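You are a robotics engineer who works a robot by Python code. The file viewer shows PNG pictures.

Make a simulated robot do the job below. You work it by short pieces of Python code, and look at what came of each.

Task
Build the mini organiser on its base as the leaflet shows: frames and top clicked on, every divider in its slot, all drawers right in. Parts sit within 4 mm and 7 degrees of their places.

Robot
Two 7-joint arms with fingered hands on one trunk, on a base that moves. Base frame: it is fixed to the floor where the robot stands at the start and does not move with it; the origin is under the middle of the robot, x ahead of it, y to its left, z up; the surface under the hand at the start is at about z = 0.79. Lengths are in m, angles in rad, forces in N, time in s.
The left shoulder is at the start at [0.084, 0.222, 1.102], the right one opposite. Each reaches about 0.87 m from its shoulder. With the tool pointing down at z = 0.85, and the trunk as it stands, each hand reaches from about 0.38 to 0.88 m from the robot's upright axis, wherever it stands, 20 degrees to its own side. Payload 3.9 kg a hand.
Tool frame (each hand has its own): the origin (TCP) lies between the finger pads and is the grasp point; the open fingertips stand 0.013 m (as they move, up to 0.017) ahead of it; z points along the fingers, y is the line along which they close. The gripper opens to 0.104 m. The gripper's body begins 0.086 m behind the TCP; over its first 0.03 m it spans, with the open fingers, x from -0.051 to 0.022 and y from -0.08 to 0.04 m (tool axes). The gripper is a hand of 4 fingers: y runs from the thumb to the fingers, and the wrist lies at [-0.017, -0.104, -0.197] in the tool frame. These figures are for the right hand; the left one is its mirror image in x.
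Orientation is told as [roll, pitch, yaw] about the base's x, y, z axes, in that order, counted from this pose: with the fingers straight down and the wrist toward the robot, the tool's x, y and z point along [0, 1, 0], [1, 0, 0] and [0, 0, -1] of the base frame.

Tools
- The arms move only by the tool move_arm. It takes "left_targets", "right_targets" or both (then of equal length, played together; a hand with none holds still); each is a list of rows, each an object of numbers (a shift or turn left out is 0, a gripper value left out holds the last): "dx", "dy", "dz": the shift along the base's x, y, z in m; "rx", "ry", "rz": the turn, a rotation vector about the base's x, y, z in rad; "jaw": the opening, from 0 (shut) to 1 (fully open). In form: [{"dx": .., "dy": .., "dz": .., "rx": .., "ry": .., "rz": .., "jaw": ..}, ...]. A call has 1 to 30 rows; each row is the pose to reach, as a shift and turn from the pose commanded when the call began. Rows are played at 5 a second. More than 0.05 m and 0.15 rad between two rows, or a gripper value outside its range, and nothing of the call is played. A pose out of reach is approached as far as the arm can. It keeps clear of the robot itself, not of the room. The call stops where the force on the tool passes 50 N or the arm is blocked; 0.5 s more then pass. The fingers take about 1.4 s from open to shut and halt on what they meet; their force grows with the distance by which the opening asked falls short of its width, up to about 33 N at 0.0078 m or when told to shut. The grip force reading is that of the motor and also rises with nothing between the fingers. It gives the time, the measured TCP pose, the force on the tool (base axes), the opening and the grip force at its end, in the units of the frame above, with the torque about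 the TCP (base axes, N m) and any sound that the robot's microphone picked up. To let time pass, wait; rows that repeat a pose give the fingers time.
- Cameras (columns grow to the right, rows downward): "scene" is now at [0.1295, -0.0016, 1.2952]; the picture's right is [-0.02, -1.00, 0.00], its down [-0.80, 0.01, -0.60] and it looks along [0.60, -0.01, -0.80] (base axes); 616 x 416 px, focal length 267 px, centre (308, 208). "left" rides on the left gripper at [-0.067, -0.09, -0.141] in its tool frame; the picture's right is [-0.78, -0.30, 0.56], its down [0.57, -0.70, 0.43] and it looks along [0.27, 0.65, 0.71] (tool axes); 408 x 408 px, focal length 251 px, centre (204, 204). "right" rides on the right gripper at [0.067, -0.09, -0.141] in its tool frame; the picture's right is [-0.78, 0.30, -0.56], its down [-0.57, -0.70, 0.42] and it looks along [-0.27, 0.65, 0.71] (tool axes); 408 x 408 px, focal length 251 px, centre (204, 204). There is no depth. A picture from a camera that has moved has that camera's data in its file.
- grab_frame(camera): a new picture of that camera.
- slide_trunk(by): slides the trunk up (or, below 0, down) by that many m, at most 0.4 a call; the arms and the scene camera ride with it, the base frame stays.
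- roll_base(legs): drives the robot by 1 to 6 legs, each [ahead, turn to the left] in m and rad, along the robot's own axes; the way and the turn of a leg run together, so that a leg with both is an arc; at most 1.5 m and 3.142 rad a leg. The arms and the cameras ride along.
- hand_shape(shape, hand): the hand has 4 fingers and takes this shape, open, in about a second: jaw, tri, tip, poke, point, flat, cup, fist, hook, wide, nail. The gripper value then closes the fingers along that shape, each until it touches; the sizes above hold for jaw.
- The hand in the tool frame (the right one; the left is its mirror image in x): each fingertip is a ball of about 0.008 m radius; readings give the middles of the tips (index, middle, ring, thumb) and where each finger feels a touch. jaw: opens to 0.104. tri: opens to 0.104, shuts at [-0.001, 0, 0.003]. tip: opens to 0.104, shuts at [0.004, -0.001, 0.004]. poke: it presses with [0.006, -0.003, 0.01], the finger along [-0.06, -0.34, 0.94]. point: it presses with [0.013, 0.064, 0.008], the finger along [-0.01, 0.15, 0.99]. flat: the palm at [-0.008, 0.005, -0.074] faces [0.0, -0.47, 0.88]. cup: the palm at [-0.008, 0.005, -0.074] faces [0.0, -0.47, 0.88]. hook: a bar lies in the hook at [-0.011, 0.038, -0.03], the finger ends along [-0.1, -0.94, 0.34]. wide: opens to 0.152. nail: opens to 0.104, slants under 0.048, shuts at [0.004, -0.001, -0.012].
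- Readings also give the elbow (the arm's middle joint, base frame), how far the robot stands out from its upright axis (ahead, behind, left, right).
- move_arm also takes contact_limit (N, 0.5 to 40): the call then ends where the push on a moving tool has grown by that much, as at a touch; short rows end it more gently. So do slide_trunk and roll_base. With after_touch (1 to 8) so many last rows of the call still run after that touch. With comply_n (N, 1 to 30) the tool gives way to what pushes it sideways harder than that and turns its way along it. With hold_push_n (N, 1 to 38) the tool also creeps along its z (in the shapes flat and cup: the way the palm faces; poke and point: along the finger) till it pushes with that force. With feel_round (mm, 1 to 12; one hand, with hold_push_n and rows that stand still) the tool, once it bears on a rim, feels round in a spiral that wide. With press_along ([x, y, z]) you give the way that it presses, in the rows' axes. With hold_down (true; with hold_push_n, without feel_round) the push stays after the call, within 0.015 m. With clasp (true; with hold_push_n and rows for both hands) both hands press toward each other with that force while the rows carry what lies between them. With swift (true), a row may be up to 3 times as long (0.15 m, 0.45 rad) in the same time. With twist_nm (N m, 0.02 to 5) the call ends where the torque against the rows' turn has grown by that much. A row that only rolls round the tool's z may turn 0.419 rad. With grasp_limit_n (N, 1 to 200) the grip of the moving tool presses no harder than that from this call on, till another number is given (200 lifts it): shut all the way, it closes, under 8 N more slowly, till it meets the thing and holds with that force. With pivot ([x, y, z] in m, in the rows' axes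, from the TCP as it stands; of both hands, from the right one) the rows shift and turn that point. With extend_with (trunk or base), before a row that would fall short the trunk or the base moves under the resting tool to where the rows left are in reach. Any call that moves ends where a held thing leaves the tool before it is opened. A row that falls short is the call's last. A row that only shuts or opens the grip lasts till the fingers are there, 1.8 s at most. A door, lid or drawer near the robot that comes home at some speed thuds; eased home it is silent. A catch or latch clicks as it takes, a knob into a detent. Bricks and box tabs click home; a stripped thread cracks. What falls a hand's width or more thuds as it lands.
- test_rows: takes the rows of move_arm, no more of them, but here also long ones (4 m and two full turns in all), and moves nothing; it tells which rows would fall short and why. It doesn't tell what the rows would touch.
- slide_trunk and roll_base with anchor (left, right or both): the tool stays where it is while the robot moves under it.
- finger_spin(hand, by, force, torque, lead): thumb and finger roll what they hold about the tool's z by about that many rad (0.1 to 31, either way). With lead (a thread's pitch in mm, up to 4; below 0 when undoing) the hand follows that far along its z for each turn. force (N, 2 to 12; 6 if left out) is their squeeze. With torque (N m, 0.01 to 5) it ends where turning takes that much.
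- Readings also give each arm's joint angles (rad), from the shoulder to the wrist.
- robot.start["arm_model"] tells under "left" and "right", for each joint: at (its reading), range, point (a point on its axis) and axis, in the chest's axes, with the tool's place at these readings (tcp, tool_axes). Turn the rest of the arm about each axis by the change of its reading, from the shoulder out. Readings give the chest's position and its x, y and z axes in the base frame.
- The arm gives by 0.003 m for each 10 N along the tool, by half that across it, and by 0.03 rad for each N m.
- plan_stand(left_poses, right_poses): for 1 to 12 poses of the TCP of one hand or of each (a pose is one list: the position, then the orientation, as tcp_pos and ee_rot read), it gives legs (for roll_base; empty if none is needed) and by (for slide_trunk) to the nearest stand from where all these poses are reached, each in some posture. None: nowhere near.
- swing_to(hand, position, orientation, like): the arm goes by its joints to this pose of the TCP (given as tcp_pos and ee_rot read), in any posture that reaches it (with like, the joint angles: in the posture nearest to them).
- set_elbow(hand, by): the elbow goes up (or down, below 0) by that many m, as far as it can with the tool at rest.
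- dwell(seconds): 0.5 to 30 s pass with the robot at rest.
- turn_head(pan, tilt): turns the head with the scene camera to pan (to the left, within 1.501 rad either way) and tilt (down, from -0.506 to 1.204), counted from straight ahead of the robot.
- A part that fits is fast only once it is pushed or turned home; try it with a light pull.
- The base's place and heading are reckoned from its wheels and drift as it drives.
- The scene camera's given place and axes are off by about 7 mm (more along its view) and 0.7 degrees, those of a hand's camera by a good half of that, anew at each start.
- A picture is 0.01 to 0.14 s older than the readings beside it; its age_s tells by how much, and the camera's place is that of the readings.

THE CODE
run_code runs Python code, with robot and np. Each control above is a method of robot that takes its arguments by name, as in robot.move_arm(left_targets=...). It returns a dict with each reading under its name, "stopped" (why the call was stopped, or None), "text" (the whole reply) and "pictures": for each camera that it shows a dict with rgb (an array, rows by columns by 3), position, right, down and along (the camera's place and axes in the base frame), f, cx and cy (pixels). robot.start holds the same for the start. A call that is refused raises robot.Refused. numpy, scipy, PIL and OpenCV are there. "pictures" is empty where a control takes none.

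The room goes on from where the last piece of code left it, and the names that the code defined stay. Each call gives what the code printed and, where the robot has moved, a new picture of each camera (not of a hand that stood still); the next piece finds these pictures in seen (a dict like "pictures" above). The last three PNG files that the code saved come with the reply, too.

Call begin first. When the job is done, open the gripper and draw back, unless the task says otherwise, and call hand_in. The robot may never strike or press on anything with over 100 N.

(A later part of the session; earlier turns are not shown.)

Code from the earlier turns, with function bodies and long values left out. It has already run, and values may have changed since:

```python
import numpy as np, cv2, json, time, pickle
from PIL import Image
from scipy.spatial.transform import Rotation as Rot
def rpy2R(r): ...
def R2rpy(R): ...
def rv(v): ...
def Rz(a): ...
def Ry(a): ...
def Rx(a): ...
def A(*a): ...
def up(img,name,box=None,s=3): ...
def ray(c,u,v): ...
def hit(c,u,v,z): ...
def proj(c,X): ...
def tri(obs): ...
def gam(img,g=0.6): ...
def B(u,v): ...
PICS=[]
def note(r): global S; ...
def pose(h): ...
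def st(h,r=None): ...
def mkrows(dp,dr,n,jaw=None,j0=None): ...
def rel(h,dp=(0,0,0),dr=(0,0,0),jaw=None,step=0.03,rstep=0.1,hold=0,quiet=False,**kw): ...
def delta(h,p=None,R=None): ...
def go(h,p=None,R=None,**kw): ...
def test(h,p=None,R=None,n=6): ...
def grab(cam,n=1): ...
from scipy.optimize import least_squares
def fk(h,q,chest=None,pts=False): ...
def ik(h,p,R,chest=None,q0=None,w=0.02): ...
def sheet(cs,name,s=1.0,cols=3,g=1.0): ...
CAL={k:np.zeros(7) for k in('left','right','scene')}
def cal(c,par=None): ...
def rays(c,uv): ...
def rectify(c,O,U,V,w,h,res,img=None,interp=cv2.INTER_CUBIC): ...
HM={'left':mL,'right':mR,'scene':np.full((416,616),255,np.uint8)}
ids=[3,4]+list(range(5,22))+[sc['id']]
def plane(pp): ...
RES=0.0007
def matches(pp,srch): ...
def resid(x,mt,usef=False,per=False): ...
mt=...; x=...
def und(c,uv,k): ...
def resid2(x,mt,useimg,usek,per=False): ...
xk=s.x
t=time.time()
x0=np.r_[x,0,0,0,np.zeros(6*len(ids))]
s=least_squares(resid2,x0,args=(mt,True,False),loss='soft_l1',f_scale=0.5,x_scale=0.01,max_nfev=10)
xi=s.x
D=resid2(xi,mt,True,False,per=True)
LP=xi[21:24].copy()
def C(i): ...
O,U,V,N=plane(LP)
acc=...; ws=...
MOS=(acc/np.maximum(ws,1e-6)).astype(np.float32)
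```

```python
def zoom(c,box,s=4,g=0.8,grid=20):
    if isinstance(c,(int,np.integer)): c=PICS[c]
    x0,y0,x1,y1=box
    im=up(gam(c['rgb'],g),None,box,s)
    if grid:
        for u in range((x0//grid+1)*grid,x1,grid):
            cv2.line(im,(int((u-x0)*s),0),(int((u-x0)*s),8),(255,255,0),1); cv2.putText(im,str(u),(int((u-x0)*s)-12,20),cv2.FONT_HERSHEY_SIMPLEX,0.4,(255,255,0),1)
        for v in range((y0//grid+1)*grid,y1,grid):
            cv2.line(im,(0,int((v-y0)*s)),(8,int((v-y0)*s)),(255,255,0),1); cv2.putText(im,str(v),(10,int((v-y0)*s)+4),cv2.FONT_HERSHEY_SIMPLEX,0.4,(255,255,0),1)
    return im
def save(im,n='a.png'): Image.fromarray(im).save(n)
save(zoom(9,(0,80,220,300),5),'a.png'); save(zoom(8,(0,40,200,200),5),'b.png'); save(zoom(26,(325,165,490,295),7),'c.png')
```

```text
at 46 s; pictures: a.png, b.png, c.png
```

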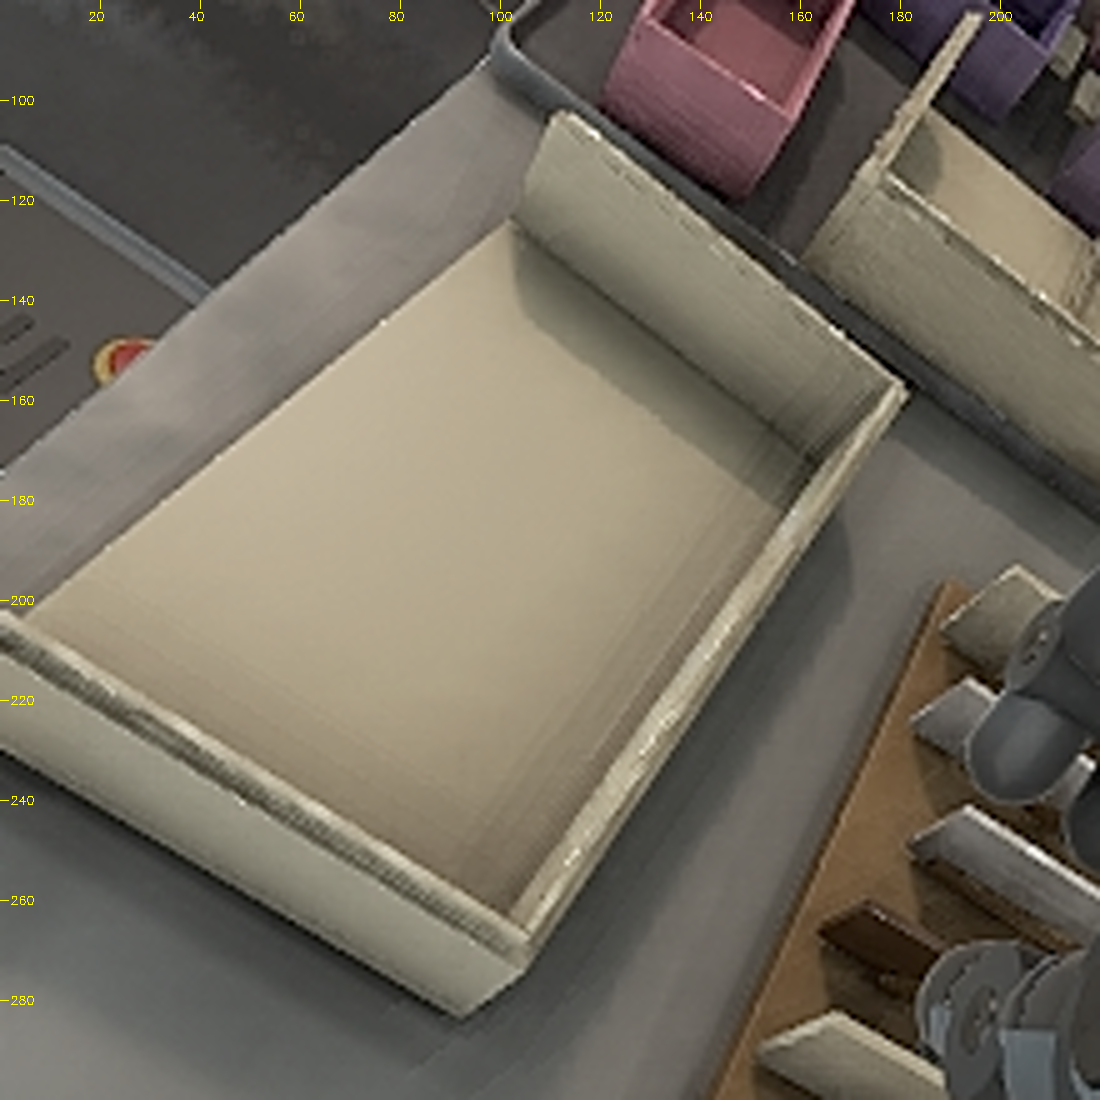

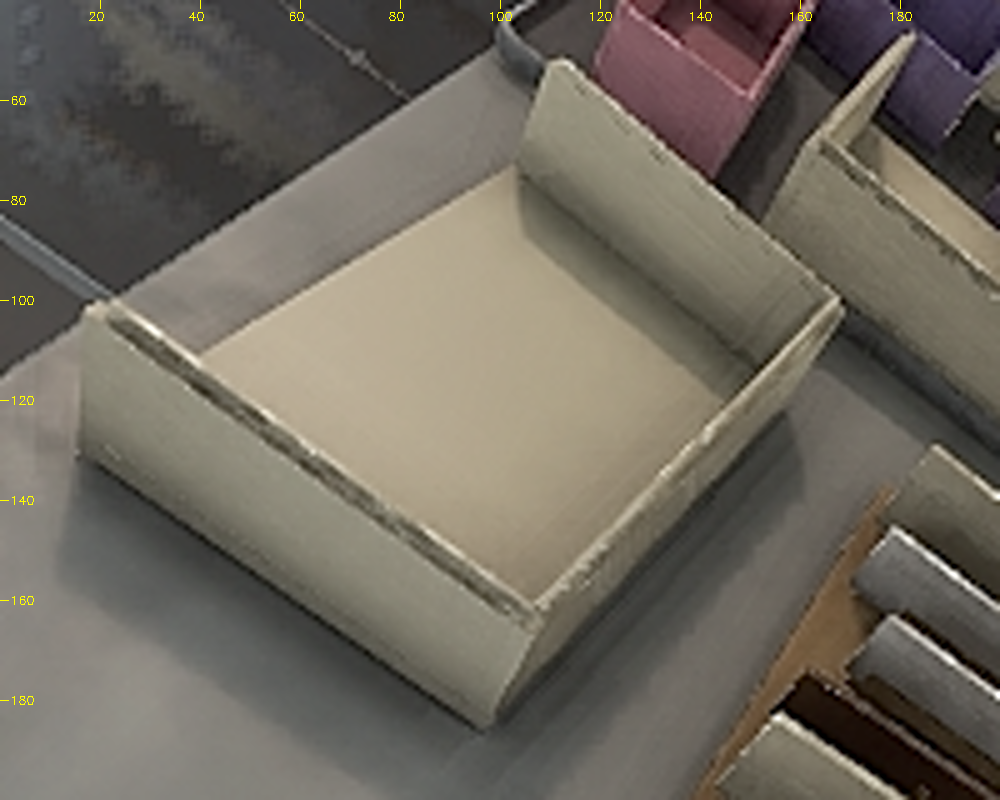

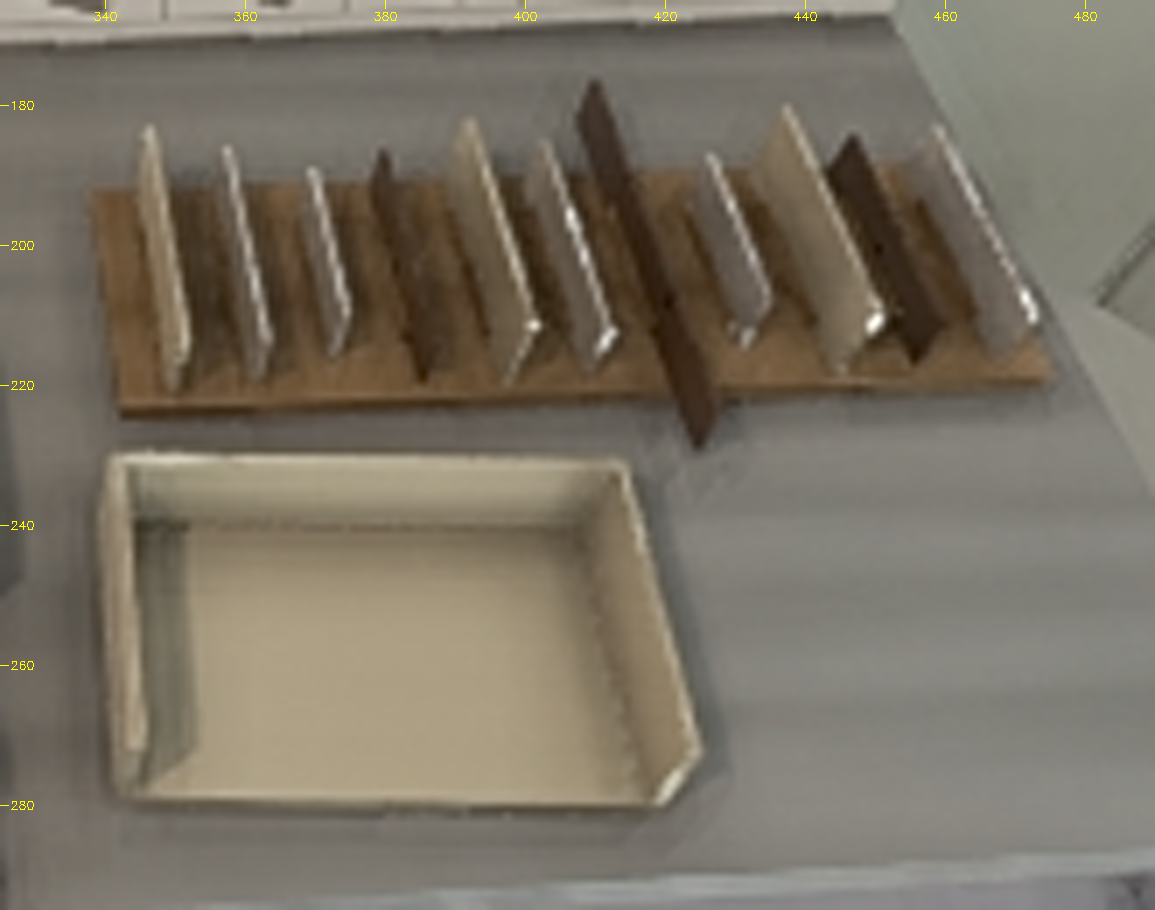

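```python
def z9(u,v): return (C(9),u/5,80+v/5)
def z8(u,v): return (C(8),u/5,40+v/5)
def zs(u,v): return (C(26),325+u/7,165+v/7)
print('BR bottom outer',tri([z9(464,1019),z8(487,730)]))
print('BR top outer',tri([z9(528,968),z8(538,625),zs(626,462)]))
print('BL top outer',tri([z9(908,393),z8(844,310),zs(106,455)]))
print('BL floor inner',tri([z9(815,460),z8(762,368),zs(133,523)]))
print('FL floor inner',tri([z9(512,217),z8(517,167),zs(138,793)]))
print('FL top inner',tri([z9(552,114),z8(549,62),zs(143,745)]))
print('FR bottom outer',tri([z8(78,457),zs(664,807)]))
print('FR top outer',tri([z8(84,310),zs(703,752)]))
def ortho(c,z,x0,x1,y0,y1,res=0.0005,g=0.8,grid=0.02):
    # top view: up = +x, left = +y
    im=gam(rectify(c,A(x1,y1,z),A(0,-1,0),A(-1,0,0),y1-y0,x1-x0,res),g)
    if grid:
        for x in np.arange(np.ceil(x0/grid)*grid,x1,grid):
            v=int((x1-x)/res); cv2.line(im,(0,v),(10,v),(255,255,0),1); cv2.putText(im,'%d'%round(x*1000),(12,v+4),cv2.FONT_HERSHEY_SIMPLEX,0.4,(255,255,0),1)
        for y in np.arange(np.ceil(y0/grid)*grid,y1,grid):
            u=int((y1-y)/res); cv2.line(im,(u,0),(u,10),(255,255,0),1); cv2.putText(im,'%d'%round(y*1000),(u-12,22),cv2.FONT_HERSHEY_SIMPLEX,0.35,(255,255,0),1)
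    return im
save(ortho(C(26),0.825,0.30,0.78,-0.06,0.46,0.0004),'a.png')
```

```text
BR bottom outer (array([ 0.4797, -0.2644,  0.7924]), [array([-0.1,  0. ]), array([0.1, 0. ])])
BR top outer (array([ 0.478 , -0.2637,  0.8393]), [array([-1. , -1.3]), array([-0.4,  0.8]), array([-0.1, -0.5])])
BL top outer (array([ 0.4831, -0.0832,  0.8362]), [array([-0.4, -0.3]), array([0.3, 0.3]), array([ 0., -0.])])
BL floor inner (array([ 0.4736, -0.0953,  0.8056]), [array([-1.1, -1.1]), array([0.9, 0.9]), array([ 0.1, -0.1])])
FL floor inner (array([ 0.3743, -0.0877,  0.8001]), [array([-0.5,  0.2]), array([-0.4, -0.3]), array([-0.3, -0.4])])
FL top inner (array([ 0.3733, -0.086 ,  0.8378]), [array([-0.1, -0.1]), array([0.2, 0.1]), array([0.1, 0.1])])
FR bottom outer (array([ 0.3708, -0.2646,  0.7919]), [array([-0.5, -0.1]), array([-0.2, -0.2])])
FR top outer (array([ 0.3696, -0.262 ,  0.8377]), [array([0.3, 0.1]), array([0.1, 0.1])])
at 46 s; pictures: a.png
```

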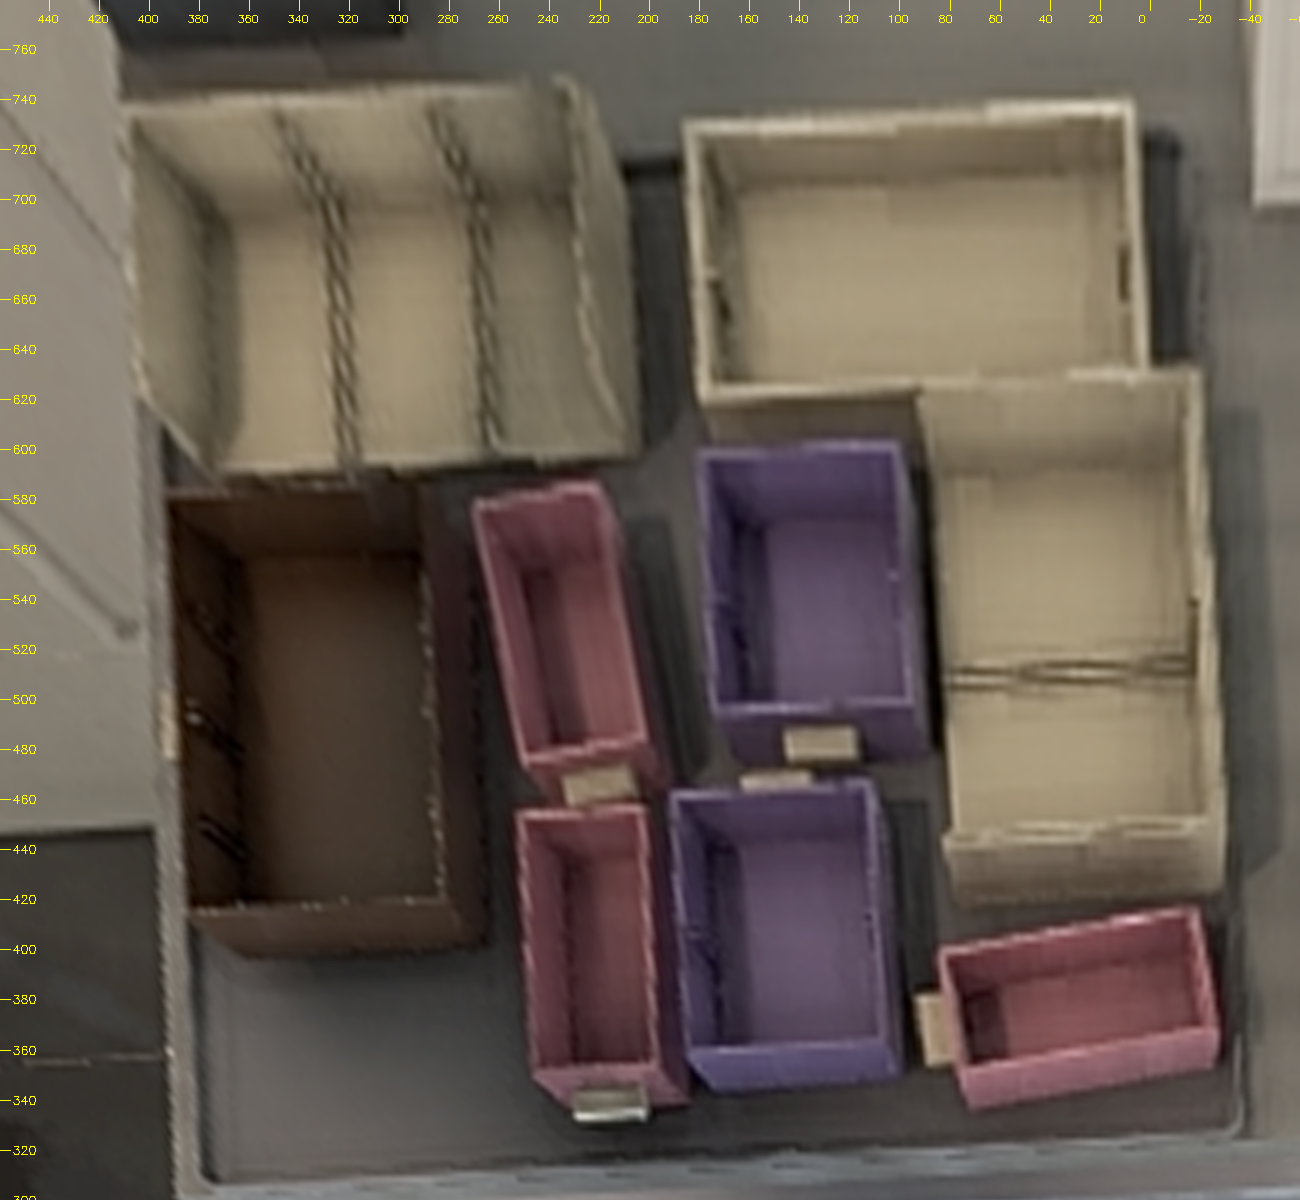

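```python
lib4=r'''
from scipy.ndimage import map_coordinates, gaussian_filter1d
def boxedges(lo,hi):
    E=[]
    for a in range(3):
        b,c=(a+1)%3,(a+2)%3
        for vb in(lo[b],hi[b]):
            for vc in(lo[c],hi[c]):
                p=np.zeros(3);q=np.zeros(3);p[a]=lo[a];q[a]=hi[a];p[b]=q[b]=vb;p[c]=q[c]=vc;E.append((p,q))
    return E
def geom(d):
    k=d['type'];E=[];Bx=[]
    if k=='plate':
        lo=(-d['L']/2,-d['t']/2,0);hi=(d['L']/2,d['t']/2,d['H']);E=boxedges(lo,hi);Bx=[(lo,hi)]
    elif k=='drawer':
        a,b,H,t,tf=d['D']/2,d['W']/2,d['H'],d['t'],d['tf']
        E=boxedges((-a,-b,0),(a,b,H))+boxedges((-a+t,-b+t,tf),(a-t,b-t,H))
        Bx=[((-a,-b,0),(a,b,tf)),((-a,-b,0),(-a+t,b,H)),((a-t,-b,0),(a,b,H)),((-a,-b,0),(a,-b+t,H)),((-a,b-t,0),(a,b,H))]
        if 'hw' in d:
            lo=(-a-d['hd'],-d['hw']/2,d['hz']-d['hh']/2);hi=(-a,d['hw']/2,d['hz']+d['hh']/2);Bx.append((lo,hi));E+=boxedges(lo,hi)
    elif k=='frame':
        a,b,H,H2,t,t2,tf=d['D']/2,d['W']/2,d['H'],d['H2'],d['t'],d['t2'],d['tf']
        def Ush(a_,b_,z): return [((-a,-b_,z),(a_,-b_,z)),((a_,-b_,z),(a_,b_,z)),((a_,b_,z),(-a,b_,z))]
        E=Ush(a,b,0)+Ush(a,b,H)+Ush(a-t,b-t,H2)+Ush(a-t,b-t,tf)
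        E+=[((-a,-b+t,tf),(-a,b-t,tf)),((-a,-b+t,d.get('zf',0)),(-a,b-t,d.get('zf',0)))]
        for s in(-1,1):
            E+=[((-a,s*b,0),(-a,s*b,H)),((a,s*b,0),(a,s*b,H)),((-a,s*(b-t),tf),(-a,s*(b-t),H2)),((a-t,s*(b-t),tf),(a-t,s*(b-t),H2))]
            Bx+=[((-a,min(s*b,s*(b-t)),0),(a,max(s*b,s*(b-t)),H)),((-a,min(s*(b-t+t2),s*(b-t)),0),(a-t+t2,max(s*(b-t+t2),s*(b-t)),H2))]
        Bx+=[((-a,-b,d.get('zf',0)),(a,b,tf)),((a-t,-b,0),(a,b,H)),((a-t,-b+t,0),(a-t+t2,b-t,H2))]
    return np.array(E,float),np.array(Bx,float)
def PR(pt): return Rz(pt['yaw'])@rv([pt.get('rx',0),pt.get('ry',0),0])
def PT(pt): return A(pt['x'],pt['y'],pt['z'])
def setpose(pt,p,R):
    pt['x'],pt['y'],pt['z']=map(float,p)
    def f(v): return Rot.from_matrix(R.T@Rz(v[0])@rv([v[1],v[2],0])).as_rotvec()
    v=least_squares(f,[np.arctan2(R[1,0],R[0,0]),0,0]).x
    pt['yaw'],pt['rx'],pt['ry']=map(float,v)
def W(name,loc):
    pt=PARTS[name]; return np.asarray(loc,float)@PR(pt).T+PT(pt)
def visible(cp,X,names=None,eps=0.0004):
    vis=np.ones(len(X),bool)
    for n,pt in PARTS.items():
        if names is not None and n not in names: continue
        if pt.get('hide'): continue
        Bx=geom(KINDS[pt['kind']])[1]; R=PR(pt);t=PT(pt)
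        o=(cp-t)@R; D=(X-cp)@R; D=np.where(np.abs(D)<1e-9,1e-9,D)
        for lo,hi in Bx:
            t1=(lo+eps-o)/D;t2=(hi-eps-o)/D
            tn=np.minimum(t1,t2).max(1);tf=np.maximum(t1,t2).min(1)
            vis&=~((tn<tf)&(tn<1)&(tf>0))
    return vis
def maskof(c): return c['mask'] if 'mask' in c else HM[c['cam']]
def segs(c,name,seg=8,occ=None):
    pt=PARTS[name];E=W(name,geom(KINDS[pt['kind']])[0]);out=[]
    for k,(p,q) in enumerate(E):
        if k in pt.get('skip',()): continue
        if min((p-c['position'])@c['along'],(q-c['position'])@c['along'])<0.02: continue
        L=np.linalg.norm(proj(c,p)-proj(c,q))
        if L<7 or L>3000: continue
        n=max(1,int((L-4)/seg)); m=2/L
        for i in range(n): out.append((k,m+(1-2*m)*i/n,m+(1-2*m)*(i+1)/n))
    if not out: return np.zeros((0,3)),E
    out=np.array(out);k=out[:,0].astype(int);ok=np.ones(len(out),bool);M=maskof(c)
    for t in(out[:,1],out[:,2]):
        X=E[k,0]+(E[k,1]-E[k,0])*t[:,None];uv=proj(c,X)
        ins=(uv[:,0]>3)&(uv[:,1]>3)&(uv[:,0]<M.shape[1]-3)&(uv[:,1]<M.shape[0]-3)
        ins[ins]=M[uv[ins,1].astype(int),uv[ins,0].astype(int)]>0
        ok&=ins&visible(c['position'],X,occ)
    return out[ok],E
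def fimg(c):
    r=c.get('raw',c)
    if 'fimg' not in r: r['fimg']=np.sqrt(r['rgb'].astype(np.float32)+4)*16
    return r['fimg']
def measure(c,name,sig,seg=8,thr=2.5,occ=None):
    sg,E=segs(c,name,seg,occ)
    if len(sg)==0: return None
    k=sg[:,0].astype(int);a=proj(c,E[k,0]+(E[k,1]-E[k,0])*sg[:,1:2]);b=proj(c,E[k,0]+(E[k,1]-E[k,0])*sg[:,2:3])
    tm=(sg[:,1]+sg[:,2])/2
    d=b-a;d/=np.linalg.norm(d,axis=1,keepdims=True);n=np.c_[-d[:,1],d[:,0]]
    w=2.5*sig+1.5;s=np.arange(-w,w+.01,0.25);ts=np.linspace(0,1,10)
    Pn=a[:,None,None]+(b-a)[:,None,None]*ts[None,:,None,None]+n[:,None,None]*s[None,None,:,None]
    Pn=(Pn-0.5).astype(np.float32).reshape(len(sg)*10,len(s),2)
    pr=cv2.remap(fimg(c),Pn[...,0],Pn[...,1],cv2.INTER_CUBIC,borderMode=cv2.BORDER_REPLICATE).reshape(len(sg),10,len(s),3).mean(1)
    g=np.linalg.norm(gaussian_filter1d(pr,1.6,axis=1,order=1,mode='nearest'),axis=-1)*4/1.73
    pk=(g[:,1:-1]>=g[:,:-2])&(g[:,1:-1]>g[:,2:])&(g[:,1:-1]>thr)
    sc=np.where(pk,np.sqrt(g[:,1:-1])*np.exp(-s[None,1:-1]**2/(2*sig**2)),0)
    j=sc.argmax(1);i=np.arange(len(j));ok=sc[i,j]>0.2;j=j+1
    den=g[i,j-1]-2*g[i,j]+g[i,j+1];off=s[j]+0.25*0.5*(g[i,j-1]-g[i,j+1])/np.where(np.abs(den)<1e-9,-1e-9,den)
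    m=(a+b)/2+n*off[:,None];wt=np.clip(g[i,j]/15,0.1,1)**0.5
    return dict(k=k[ok],t=tm[ok],m=m[ok],n=n[ok],w=wt[ok],tot=len(sg))
def fit(pics,names,free,camfree=(),sigs=(3,2,1.2,0.8,0.6),cs=(0.0025,0.001),seg=8,verb=True,occ=None,prior=None):
    # free: list of (dict,key)
    pics=[PICS[i] if isinstance(i,(int,np.integer)) else i for i in pics]
    cf=[p for p in pics if p['id'] in camfree]
    for p in cf: p['dpar']=np.array(p.get('dpar',np.zeros(7)),float)
    def get(): return np.r_[[d.get(k,0) for d,k in free],np.concatenate([p['dpar'][:6] for p in cf]) if cf else []]
    def put(x):
        for (d,k),v in zip(free,x): d[k]=float(v)
        for i,p in enumerate(cf): p['dpar'][:6]=x[len(free)+6*i:len(free)+6*i+6]
    x0=get();xp=x0.copy();xp[len(free):]=0
    sp=np.r_[[(0.05 if k in('yaw','rx','ry') else 0.01) if not(prior and k in prior) else prior[k] for d,k in free],np.tile([cs[0]]*3+[cs[1]]*3,len(cf))]
    for sig in sigs:
        Ms=[]
        for p in pics:
            c=C(p)
            for n in names:
                m=measure(c,n,sig,seg,occ=occ)
                if m and len(m['k']): Ms.append((p,n,m))
        if not Ms: print('nothing seen'); return
        def res(x):
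            put(x);Cs={p['id']:C(p) for p in pics};Es={n:W(n,geom(KINDS[PARTS[n]['kind']])[0]) for n in names}
            return np.concatenate([((proj(Cs[p['id']],Es[n][m['k'],0]+(Es[n][m['k'],1]-Es[n][m['k'],0])*m['t'][:,None])-m['m'])*m['n']).sum(1) for p,n,m in Ms])
        wt=np.concatenate([m['w'] for p,n,m in Ms]);x=get();r0=res(x)
        if len(x)==0: r=r0;cov=np.zeros((0,0));break
        J=np.stack([(res(x+np.eye(len(x))[i]*1e-5)-r0)/1e-5 for i in range(len(x))],1);dx=np.zeros(len(x))
        for it in range(8):
            r=r0+J@dx;ww=wt**2/(1+(r/(0.6*sig))**2)/0.7**2
            Hh=J.T@(J*ww[:,None])+np.diag(1/sp**2)
            dx=np.linalg.solve(Hh,-J.T@(ww*r0)-(x-xp)/sp**2)
        put(x+dx);cov=np.linalg.inv(Hh)
    if verb:
        print('segs',len(r),'/',sum(m['tot'] for p,n,m in Ms),'med |r| %.2f'%np.median(np.abs(r)),' '.join('%s=%.1f(%.1f)'%(k,d[k]*1000,1000*np.sqrt(cov[i,i])) for i,(d,k) in enumerate(free)))
    return Ms,r
def fp(name,keys='x y yaw'): return [(PARTS[name],k) for k in keys.split()]
def fd(kind,keys): return [(KINDS[kind],k) for k in keys.split()]
def over(pic,names,box=None,s=4,g=0.8,col=(0,255,0),pad=12,grid=20,occ=None,extra=None):
    p=PICS[pic] if isinstance(pic,(int,np.integer)) else pic;c=C(p)
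    if box is None:
        uv=np.vstack([proj(c,W(n,geom(KINDS[PARTS[n]['kind']])[0].reshape(-1,3))) for n in names]);h,w=c['rgb'].shape[:2]
        box=(int(np.clip(uv[:,0].min()-pad,0,w-20)),int(np.clip(uv[:,1].min()-pad,0,h-20)),int(np.clip(uv[:,0].max()+pad,20,w)),int(np.clip(uv[:,1].max()+pad,20,h)))
    if s>20: s=min(s/(box[2]-box[0]),s/(box[3]-box[1]))
    im=zoom(c,box,s,g,grid)
    for n in names:
        E=W(n,geom(KINDS[PARTS[n]['kind']])[0])
        for a,b in E:
            if min((a-c['position'])@c['along'],(b-c['position'])@c['along'])<0.02: continue
            L=min(np.linalg.norm(proj(c,a)-proj(c,b))*s,5000);t=np.linspace(0,1,max(2,int(L/7)))
            X=a+(b-a)*t[:,None];v=visible(c['position'],X,occ)
            for u in (proj(c,X[v])-box[:2])*s:
                if 0<=u[0]<im.shape[1]-1 and 0<=u[1]<im.shape[0]-1: im[int(u[1]-.5):int(u[1]-.5)+2,int(u[0]-.5):int(u[0]-.5)+2]=col
    if extra is not None:
        for u in (proj(c,np.array(extra))-box[:2])*s: cv2.drawMarker(im,(int(u[0]),int(u[1])),(255,0,0),cv2.MARKER_CROSS,9,1)
    return im
def tile(ims,cols=2):
    rows=[]
    for i in range(0,len(ims),cols):
        r=ims[i:i+cols];h=max(a.shape[0] for a in r);rows.append(np.hstack([np.pad(a,((0,h-a.shape[0]),(0,3),(0,0))) for a in r]))
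    w=max(a.shape[1] for a in rows);return np.vstack([np.pad(a,((0,3),(0,w-a.shape[1]),(0,0))) for a in rows])
'''
open('lib4.py','w').write(lib4); exec(lib4)
KINDS={'base':dict(type='frame',D=0.11,W=0.182,H=0.043,H2=0.047,t=0.006,t2=0.002,tf=0.004)}
PARTS={'base':dict(kind='base',x=0.426,y=-0.173,z=0.792,yaw=-0.01)}
bp=[7,8,9,10,11,12,21,22,26]
fit(bp,['base'],fp('base','x y z yaw')+fd('base','D W H H2 t tf'),camfree=[7,8,9,10,22],sigs=(3,2,1.5,1,0.8,0.6))
save(tile([over(i,['base'],s=700) for i in (8,9,12,21)]))
```

```text
segs 1006 / 1027 med |r| 0.24 x=426.2(0.1) y=-172.9(0.1) z=790.4(0.5) yaw=-24.4(0.8) D=110.4(0.1) W=181.4(0.1) H=45.7(0.5) H2=50.0(0.4) t=5.0(0.1) tf=7.1(0.5)
at 46 s; pictures: a.png
```

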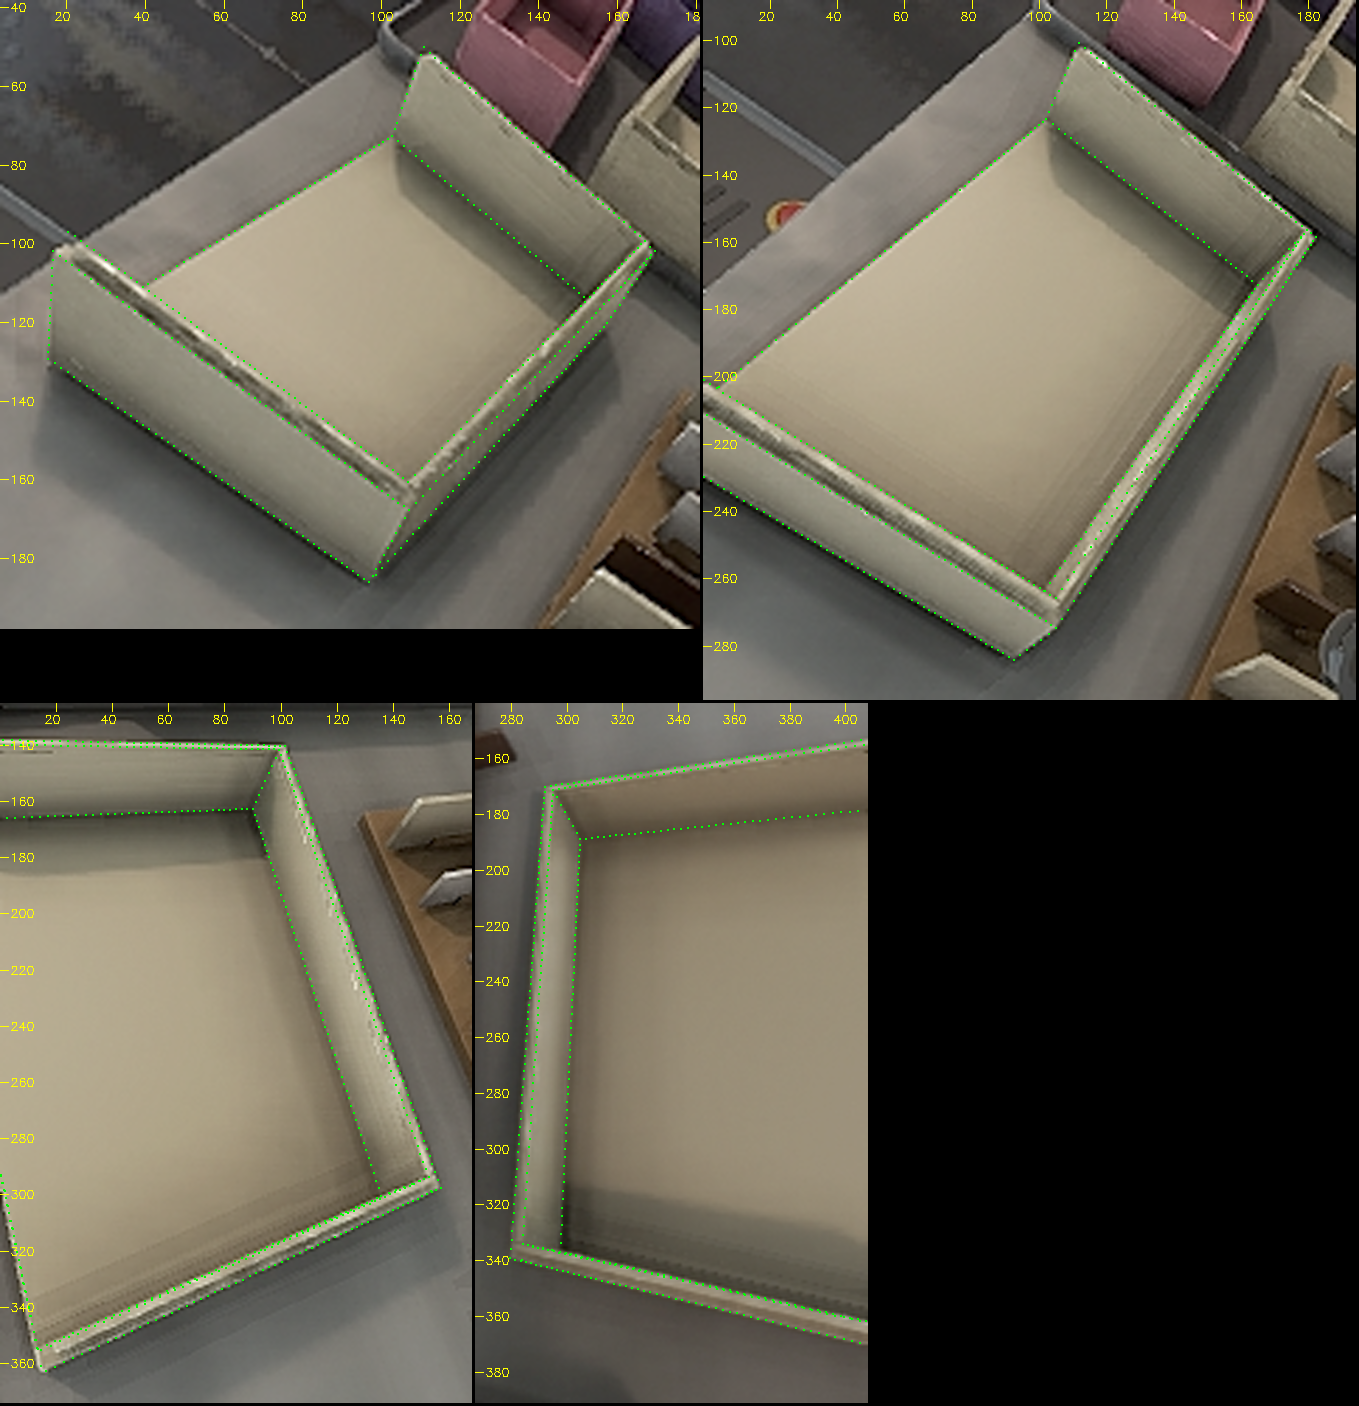

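```python
cam=C(26)['position']
def fromortho(pts,zr):
    Q=np.array([[0.78-v*0.0004,0.46-u*0.0004,0.825] for u,v in pts]); Q=cam+(Q-cam)*(cam[2]-zr)/(cam[2]-0.825)
    a=(Q[0]+Q[1]-Q[2]-Q[3])/2; b=(Q[0]+Q[3]-Q[1]-Q[2])/2
    yaw=(np.arctan2(a[1],a[0])+np.arctan2(b[1],b[0])-np.pi/2)/2
    return Q.mean(0),np.linalg.norm(a),np.linalg.norm(b),yaw
init={'brown':([(165,492),(420,478),(445,903),(188,912)],0.832,-np.pi/2,'brown'),
'pkA':([(472,500),(600,480),(648,745),(525,762)],0.83,0,'pink'),'pkB':([(515,810),(646,803),(660,1065),(533,1072)],0.83,0,'pink'),'pkC':([(938,948),(1198,906),(1220,1033),(958,1073)],0.83,-np.pi/2,'pink'),
'puA':([(697,450),(900,440),(918,703),(714,714)],0.83,0,'purple'),'puB':([(670,790),(874,779),(892,1042),(690,1052)],0.83,np.pi,'purple'),
'top':([(683,120),(1135,97),(1150,375),(700,395)],0.825,0,'top'),'f2':([(918,385),(1202,368),(1226,825),(945,840)],0.842,-np.pi/2,'f2'),'f3':([(120,105),(572,78),(590,350),(138,385)],0.842,0,'f3')}
for n,(pts,zr,dy,kind) in init.items():
    c0,a,b,yaw=fromortho(pts,zr); print(n,c0,round(a,4),round(b,4),round(yaw,3))
    PARTS[n]=dict(kind=kind,x=c0[0],y=c0[1],z=0.794,yaw=yaw+dy)
KINDS.update(brown=dict(type='drawer',D=0.103,W=0.168,H=0.038,t=0.003,tf=0.003),pink=dict(type='drawer',D=0.103,W=0.05,H=0.036,t=0.003,tf=0.003),purple=dict(type='drawer',D=0.103,W=0.081,H=0.036,t=0.003,tf=0.003),
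  top=dict(type='drawer',D=0.1104,W=0.1814,H=0.031,t=0.005,tf=0.008),f2=dict(KINDS['base']),f3=dict(KINDS['base']))
tn=list(init)
save(tile([over(i,tn,box=b,s=850,g=0.65) for i,b in ((23,(170,20,408,408)),(24,(140,50,408,408)),(22,(150,100,408,408)),(26,(135,150,330,300)))]))
```

```text
brown [0.4969 0.334  0.832 ] 0.1672 0.1012 0.051
pkA [0.5277 0.2334 0.83  ] 0.1064 0.0503 0.168
pkB [0.4025 0.2226 0.83  ] 0.1041 0.0512 0.058
pkC [0.3817 0.0283 0.83  ] 0.0506 0.1047 0.16
puA [0.5456 0.1359 0.83  ] 0.1047 0.0808 0.059
puB [0.4112 0.1461 0.83  ] 0.1043 0.0806 0.062
top [0.6813 0.0932 0.825 ] 0.1108 0.1806 0.053
f2 [0.5259 0.0299 0.842 ] 0.1772 0.1098 0.056
f3 [0.6714 0.3084 0.842 ] 0.1073 0.1758 0.067
at 46 s; pictures: a.png
```

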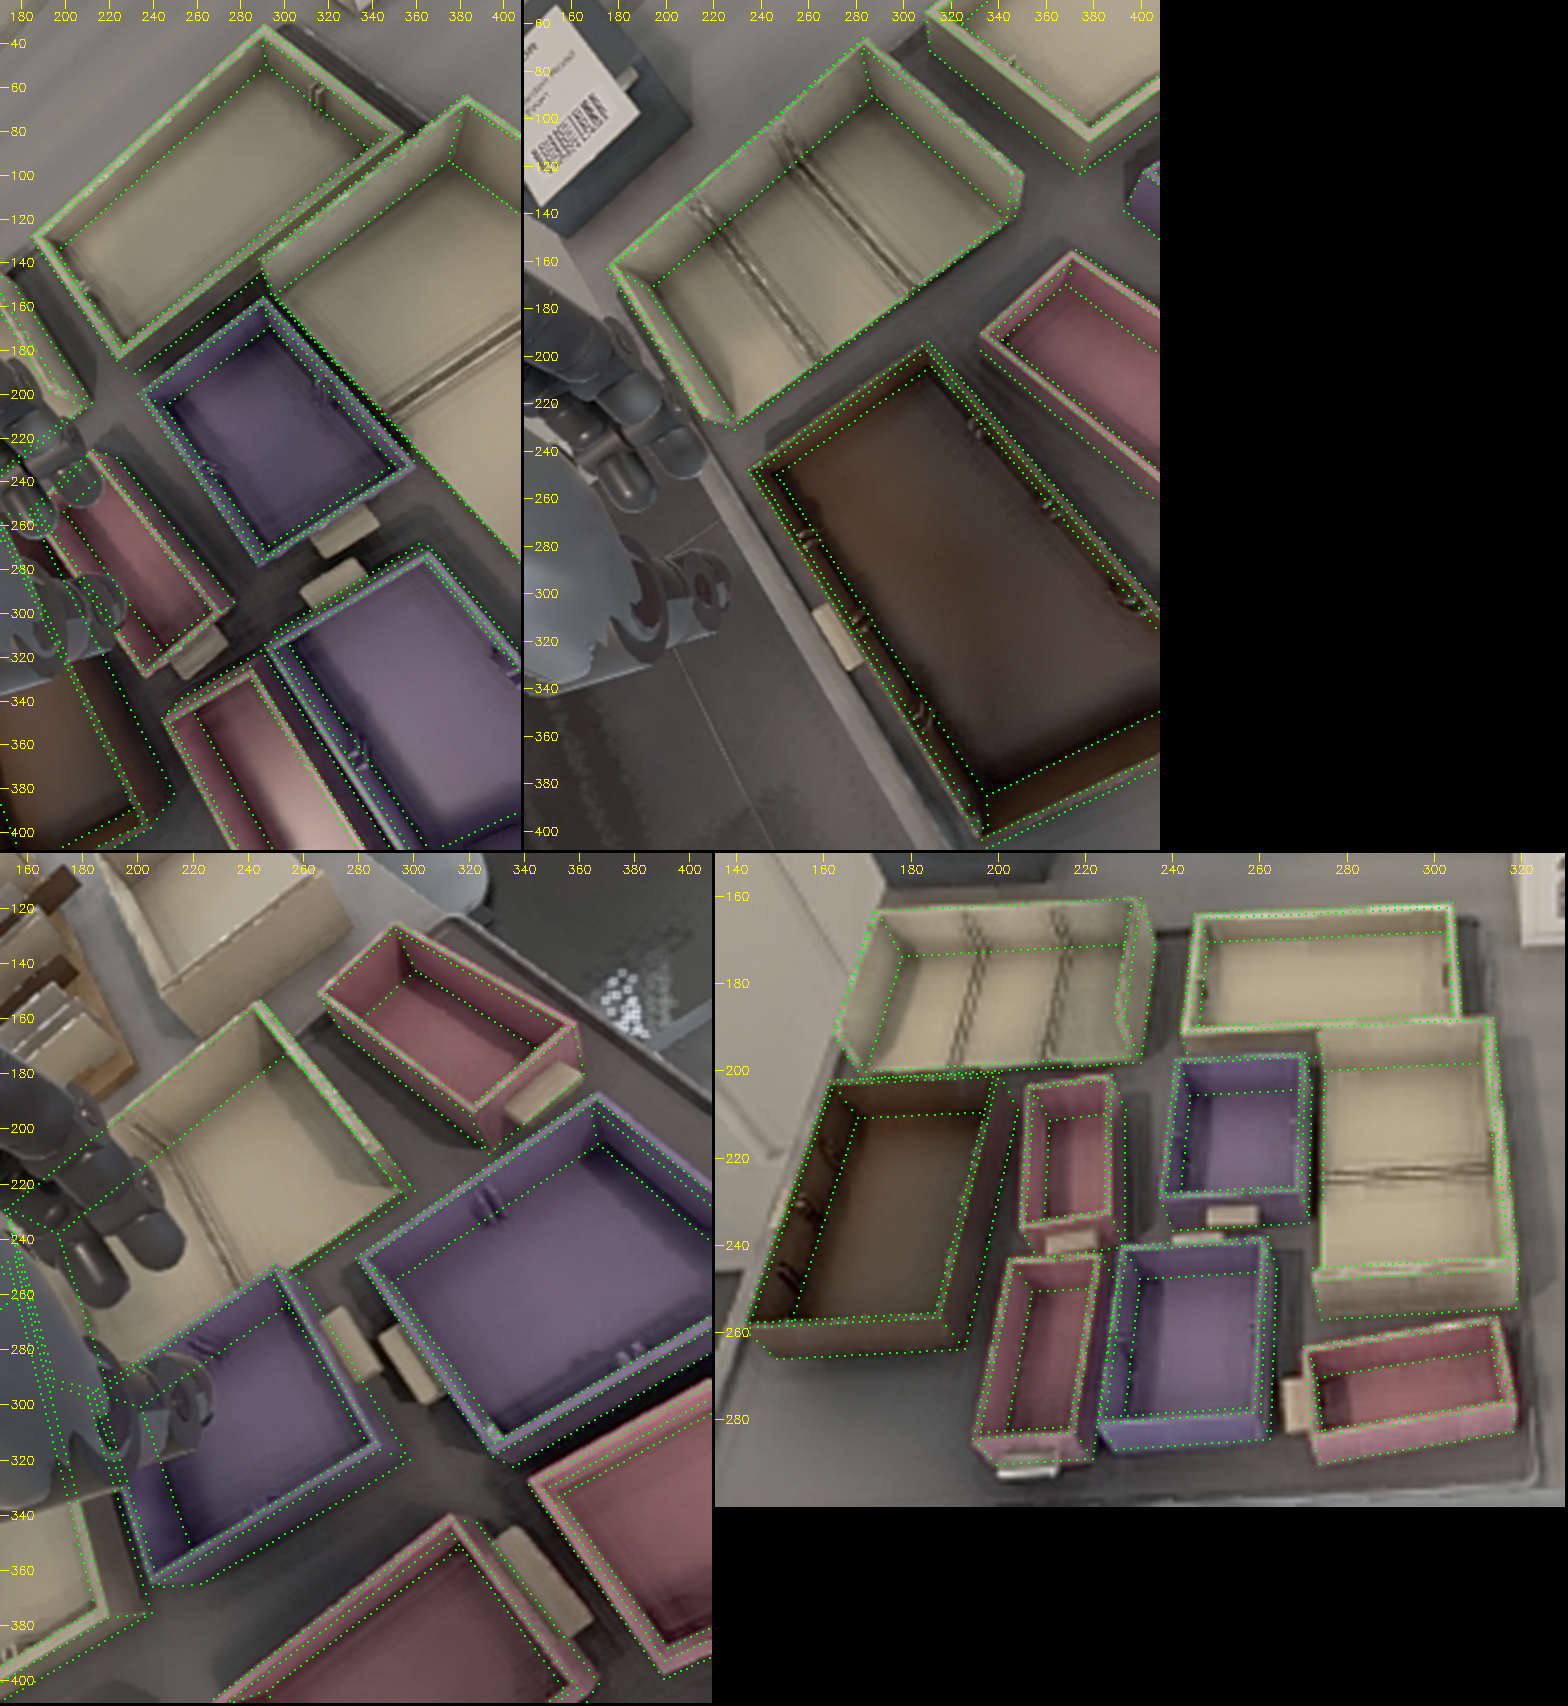

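```python
t=time.time()
pics=[6,7,9,11,12,16,17,21,22,23,24,25,26]
free=sum([fp(n,'x y z yaw') for n in tn],[])+fd('brown','D W H t')+fd('pink','D W H t')+fd('purple','D W H t')+fd('top','D W H t tf')+fd('f2','D W H H2 t tf')+fd('f3','D W H H2 t tf')
fit(pics,tn+['base'],free,camfree=[22,23,24,25],sigs=(2,1.5,1,0.8,0.6),verb=False)
def show(names=None):
    for n,p in PARTS.items():
        if names is None or n in names: print(n,' '.join('%s=%.1f'%(k,v*1000) for k,v in p.items() if isinstance(v,float)))
def showk(names=None):
    for n,p in KINDS.items():
        if names is None or n in names: print(n,' '.join('%s=%.1f'%(k,v*1000) for k,v in p.items() if isinstance(v,float)))
show();showk();print(time.time()-t)
for i in (22,23,24,25): print(PICS[i]['dpar']*1000)
save(tile([over(i,tn,box=b,s=850,g=0.65) for i,b in ((23,(170,20,408,408)),(24,(140,50,408,408)),(22,(150,100,408,408)),(12,(0,0,230,140)))]))
```

```text
base x=426.2 y=-172.9 z=790.4 yaw=-24.4
brown x=496.7 y=334.5 z=795.2 yaw=-1517.6
pkA x=526.2 y=233.3 z=795.4 yaw=188.1
pkB x=400.3 y=221.7 z=795.2 yaw=56.8
pkC x=380.6 y=28.0 z=794.6 yaw=-1396.4
puA x=545.0 y=136.2 z=794.3 yaw=53.9
puB x=410.4 y=146.8 z=794.4 yaw=3202.3
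top x=680.6 y=93.3 z=796.8 yaw=54.4
f2 x=525.2 y=30.5 z=793.0 yaw=-1510.5
f3 x=669.2 y=306.7 z=801.0 yaw=52.0
base D=110.4 W=181.4 H=45.7 H2=50.0 t=5.0 t2=2.0 tf=7.1
brown D=104.7 W=168.9 H=36.1 t=2.6 tf=3.0
pink D=104.8 W=50.3 H=36.9 t=2.7 tf=3.0
purple D=101.9 W=80.1 H=37.8 t=2.7 tf=3.0
top D=110.7 W=181.3 H=27.3 t=5.3 tf=4.9
f2 D=111.0 W=179.6 H=48.6 H2=50.2 t=4.3 t2=2.0 tf=8.7
f3 D=110.8 W=180.2 H=40.5 H2=44.7 t=4.7 t2=2.0 tf=0.8
10.23049521446228
[ 0.0226 -0.3574 -1.7362  0.4482 -0.7614 -0.448   0.    ]
[-2.4373 -0.2925 -3.5224  0.3099  0.2767  0.9482  0.    ]
[-0.3215  2.4701 -1.6663  0.3762  0.62   -0.6562  0.    ]
[-1.6787 -0.3224  2.2027 -0.6432  0.6365  0.4248  0.    ]
at 46 s; pictures: a.png
```

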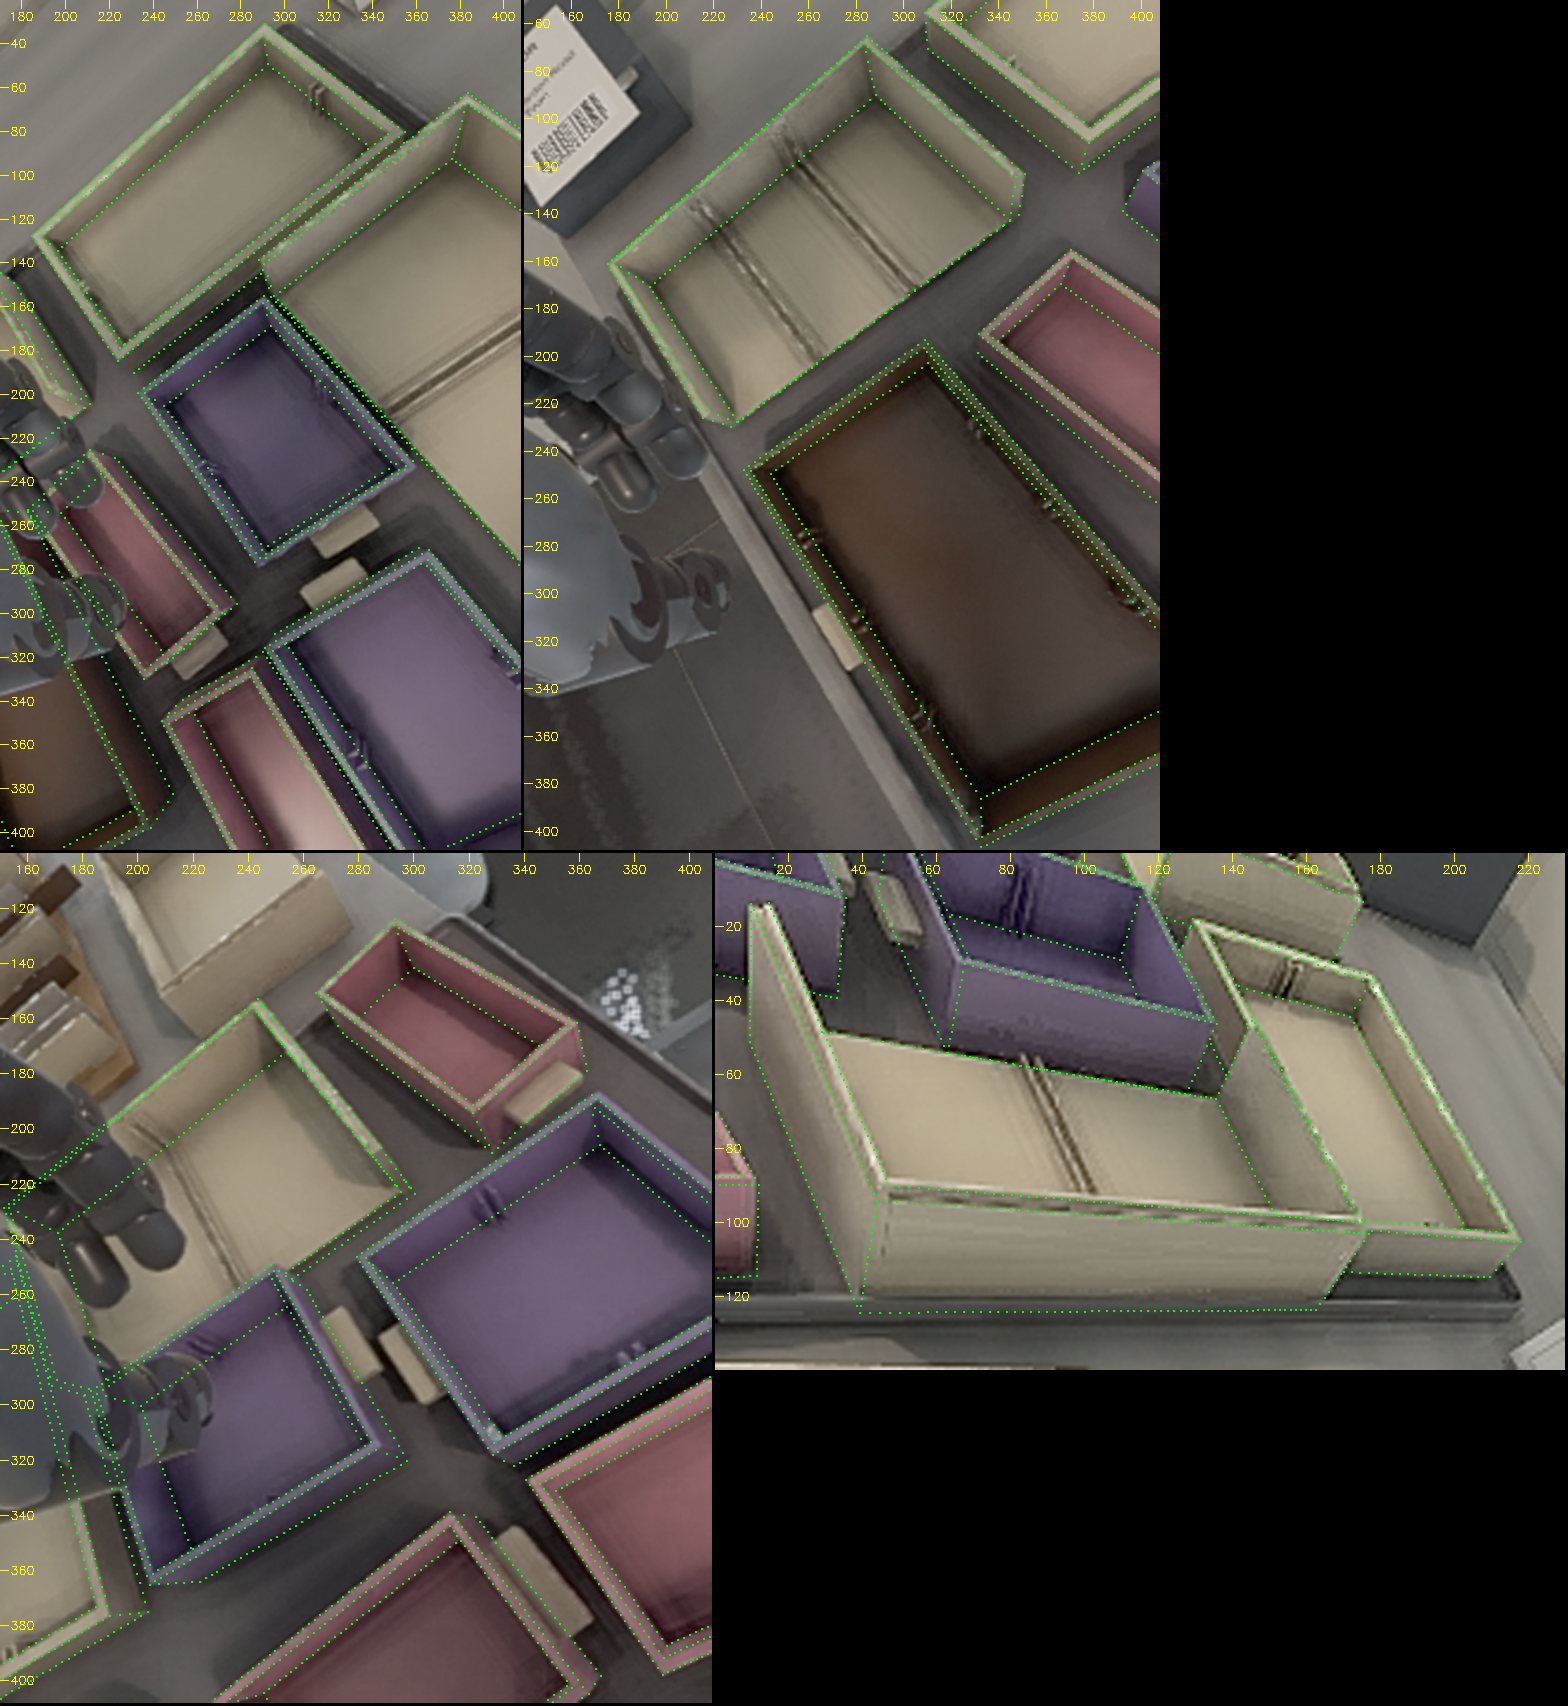

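```python
dv=[('tan',(150,127),(184,355)),('gl',(227,148),(266,345)),('gs',(314,169),(347,312)),('ds',(384,150),(437,355)),('tan',(470,120),(536,325)),('gl',(544,142),(611,335)),('dl',(597,80),(718,415)),('gs',(711,154),(768,300)),('tan',(787,107),(880,316)),('ds',(853,134),(945,328)),('gl',(938,128),(1035,318))]
zt=dict(tan=0.837,gl=0.828,gs=0.828,ds=0.817,dl=0.817)
for i,(k,a,b) in enumerate(dv):
    pa=hit(*zs(*a),zt[k]);pb=hit(*zs(*b),zt[k]);m=(pa+pb)/2
    print(i+1,k,m,np.linalg.norm(pa-pb).round(4),np.arctan2(*(pa-pb)[[1,0]]).round(3))
    PARTS['d%d'%(i+1)]=dict(kind=k,x=m[0],y=m[1],z=0.795,yaw=0.05)
KINDS.update(tan=dict(type='plate',L=0.104,t=0.003,H=0.042),gl=dict(type='plate',L=0.098,t=0.003,H=0.033),gs=dict(type='plate',L=0.074,t=0.003,H=0.033),ds=dict(type='plate',L=0.099,t=0.003,H=0.022),dl=dict(type='plate',L=0.17,t=0.003,H=0.022))
dn=['d%d'%i for i in range(1,12)]
save(tile([over(i,dn,s=850,g=0.65) for i in (6,8,14,19)]))
```

```text
1 tan [ 0.5819 -0.114   0.837 ] 0.1129 0.016
2 gl [ 0.5855 -0.1464  0.828 ] 0.0987 0.028
3 gs [ 0.5873 -0.1794  0.828 ] 0.0719 0.026
4 ds [ 0.591  -0.2135  0.817 ] 0.1041 0.023
5 tan [ 0.5894 -0.2444  0.837 ] 0.1031 0.039
6 gl [ 0.5883 -0.2756  0.828 ] 0.0973 0.036
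7 dl [ 0.5964 -0.3113  0.817 ] 0.1713 0.022
8 gs [ 0.5927 -0.3402  0.828 ] 0.0742 0.015
9 tan [ 0.5939 -0.3734  0.837 ] 0.106 0.024
10 ds [ 0.6    -0.4095  0.817 ] 0.1002 0.028
11 gl [ 0.5946 -0.4373  0.828 ] 0.0969 0.027
at 46 s; pictures: a.png
```

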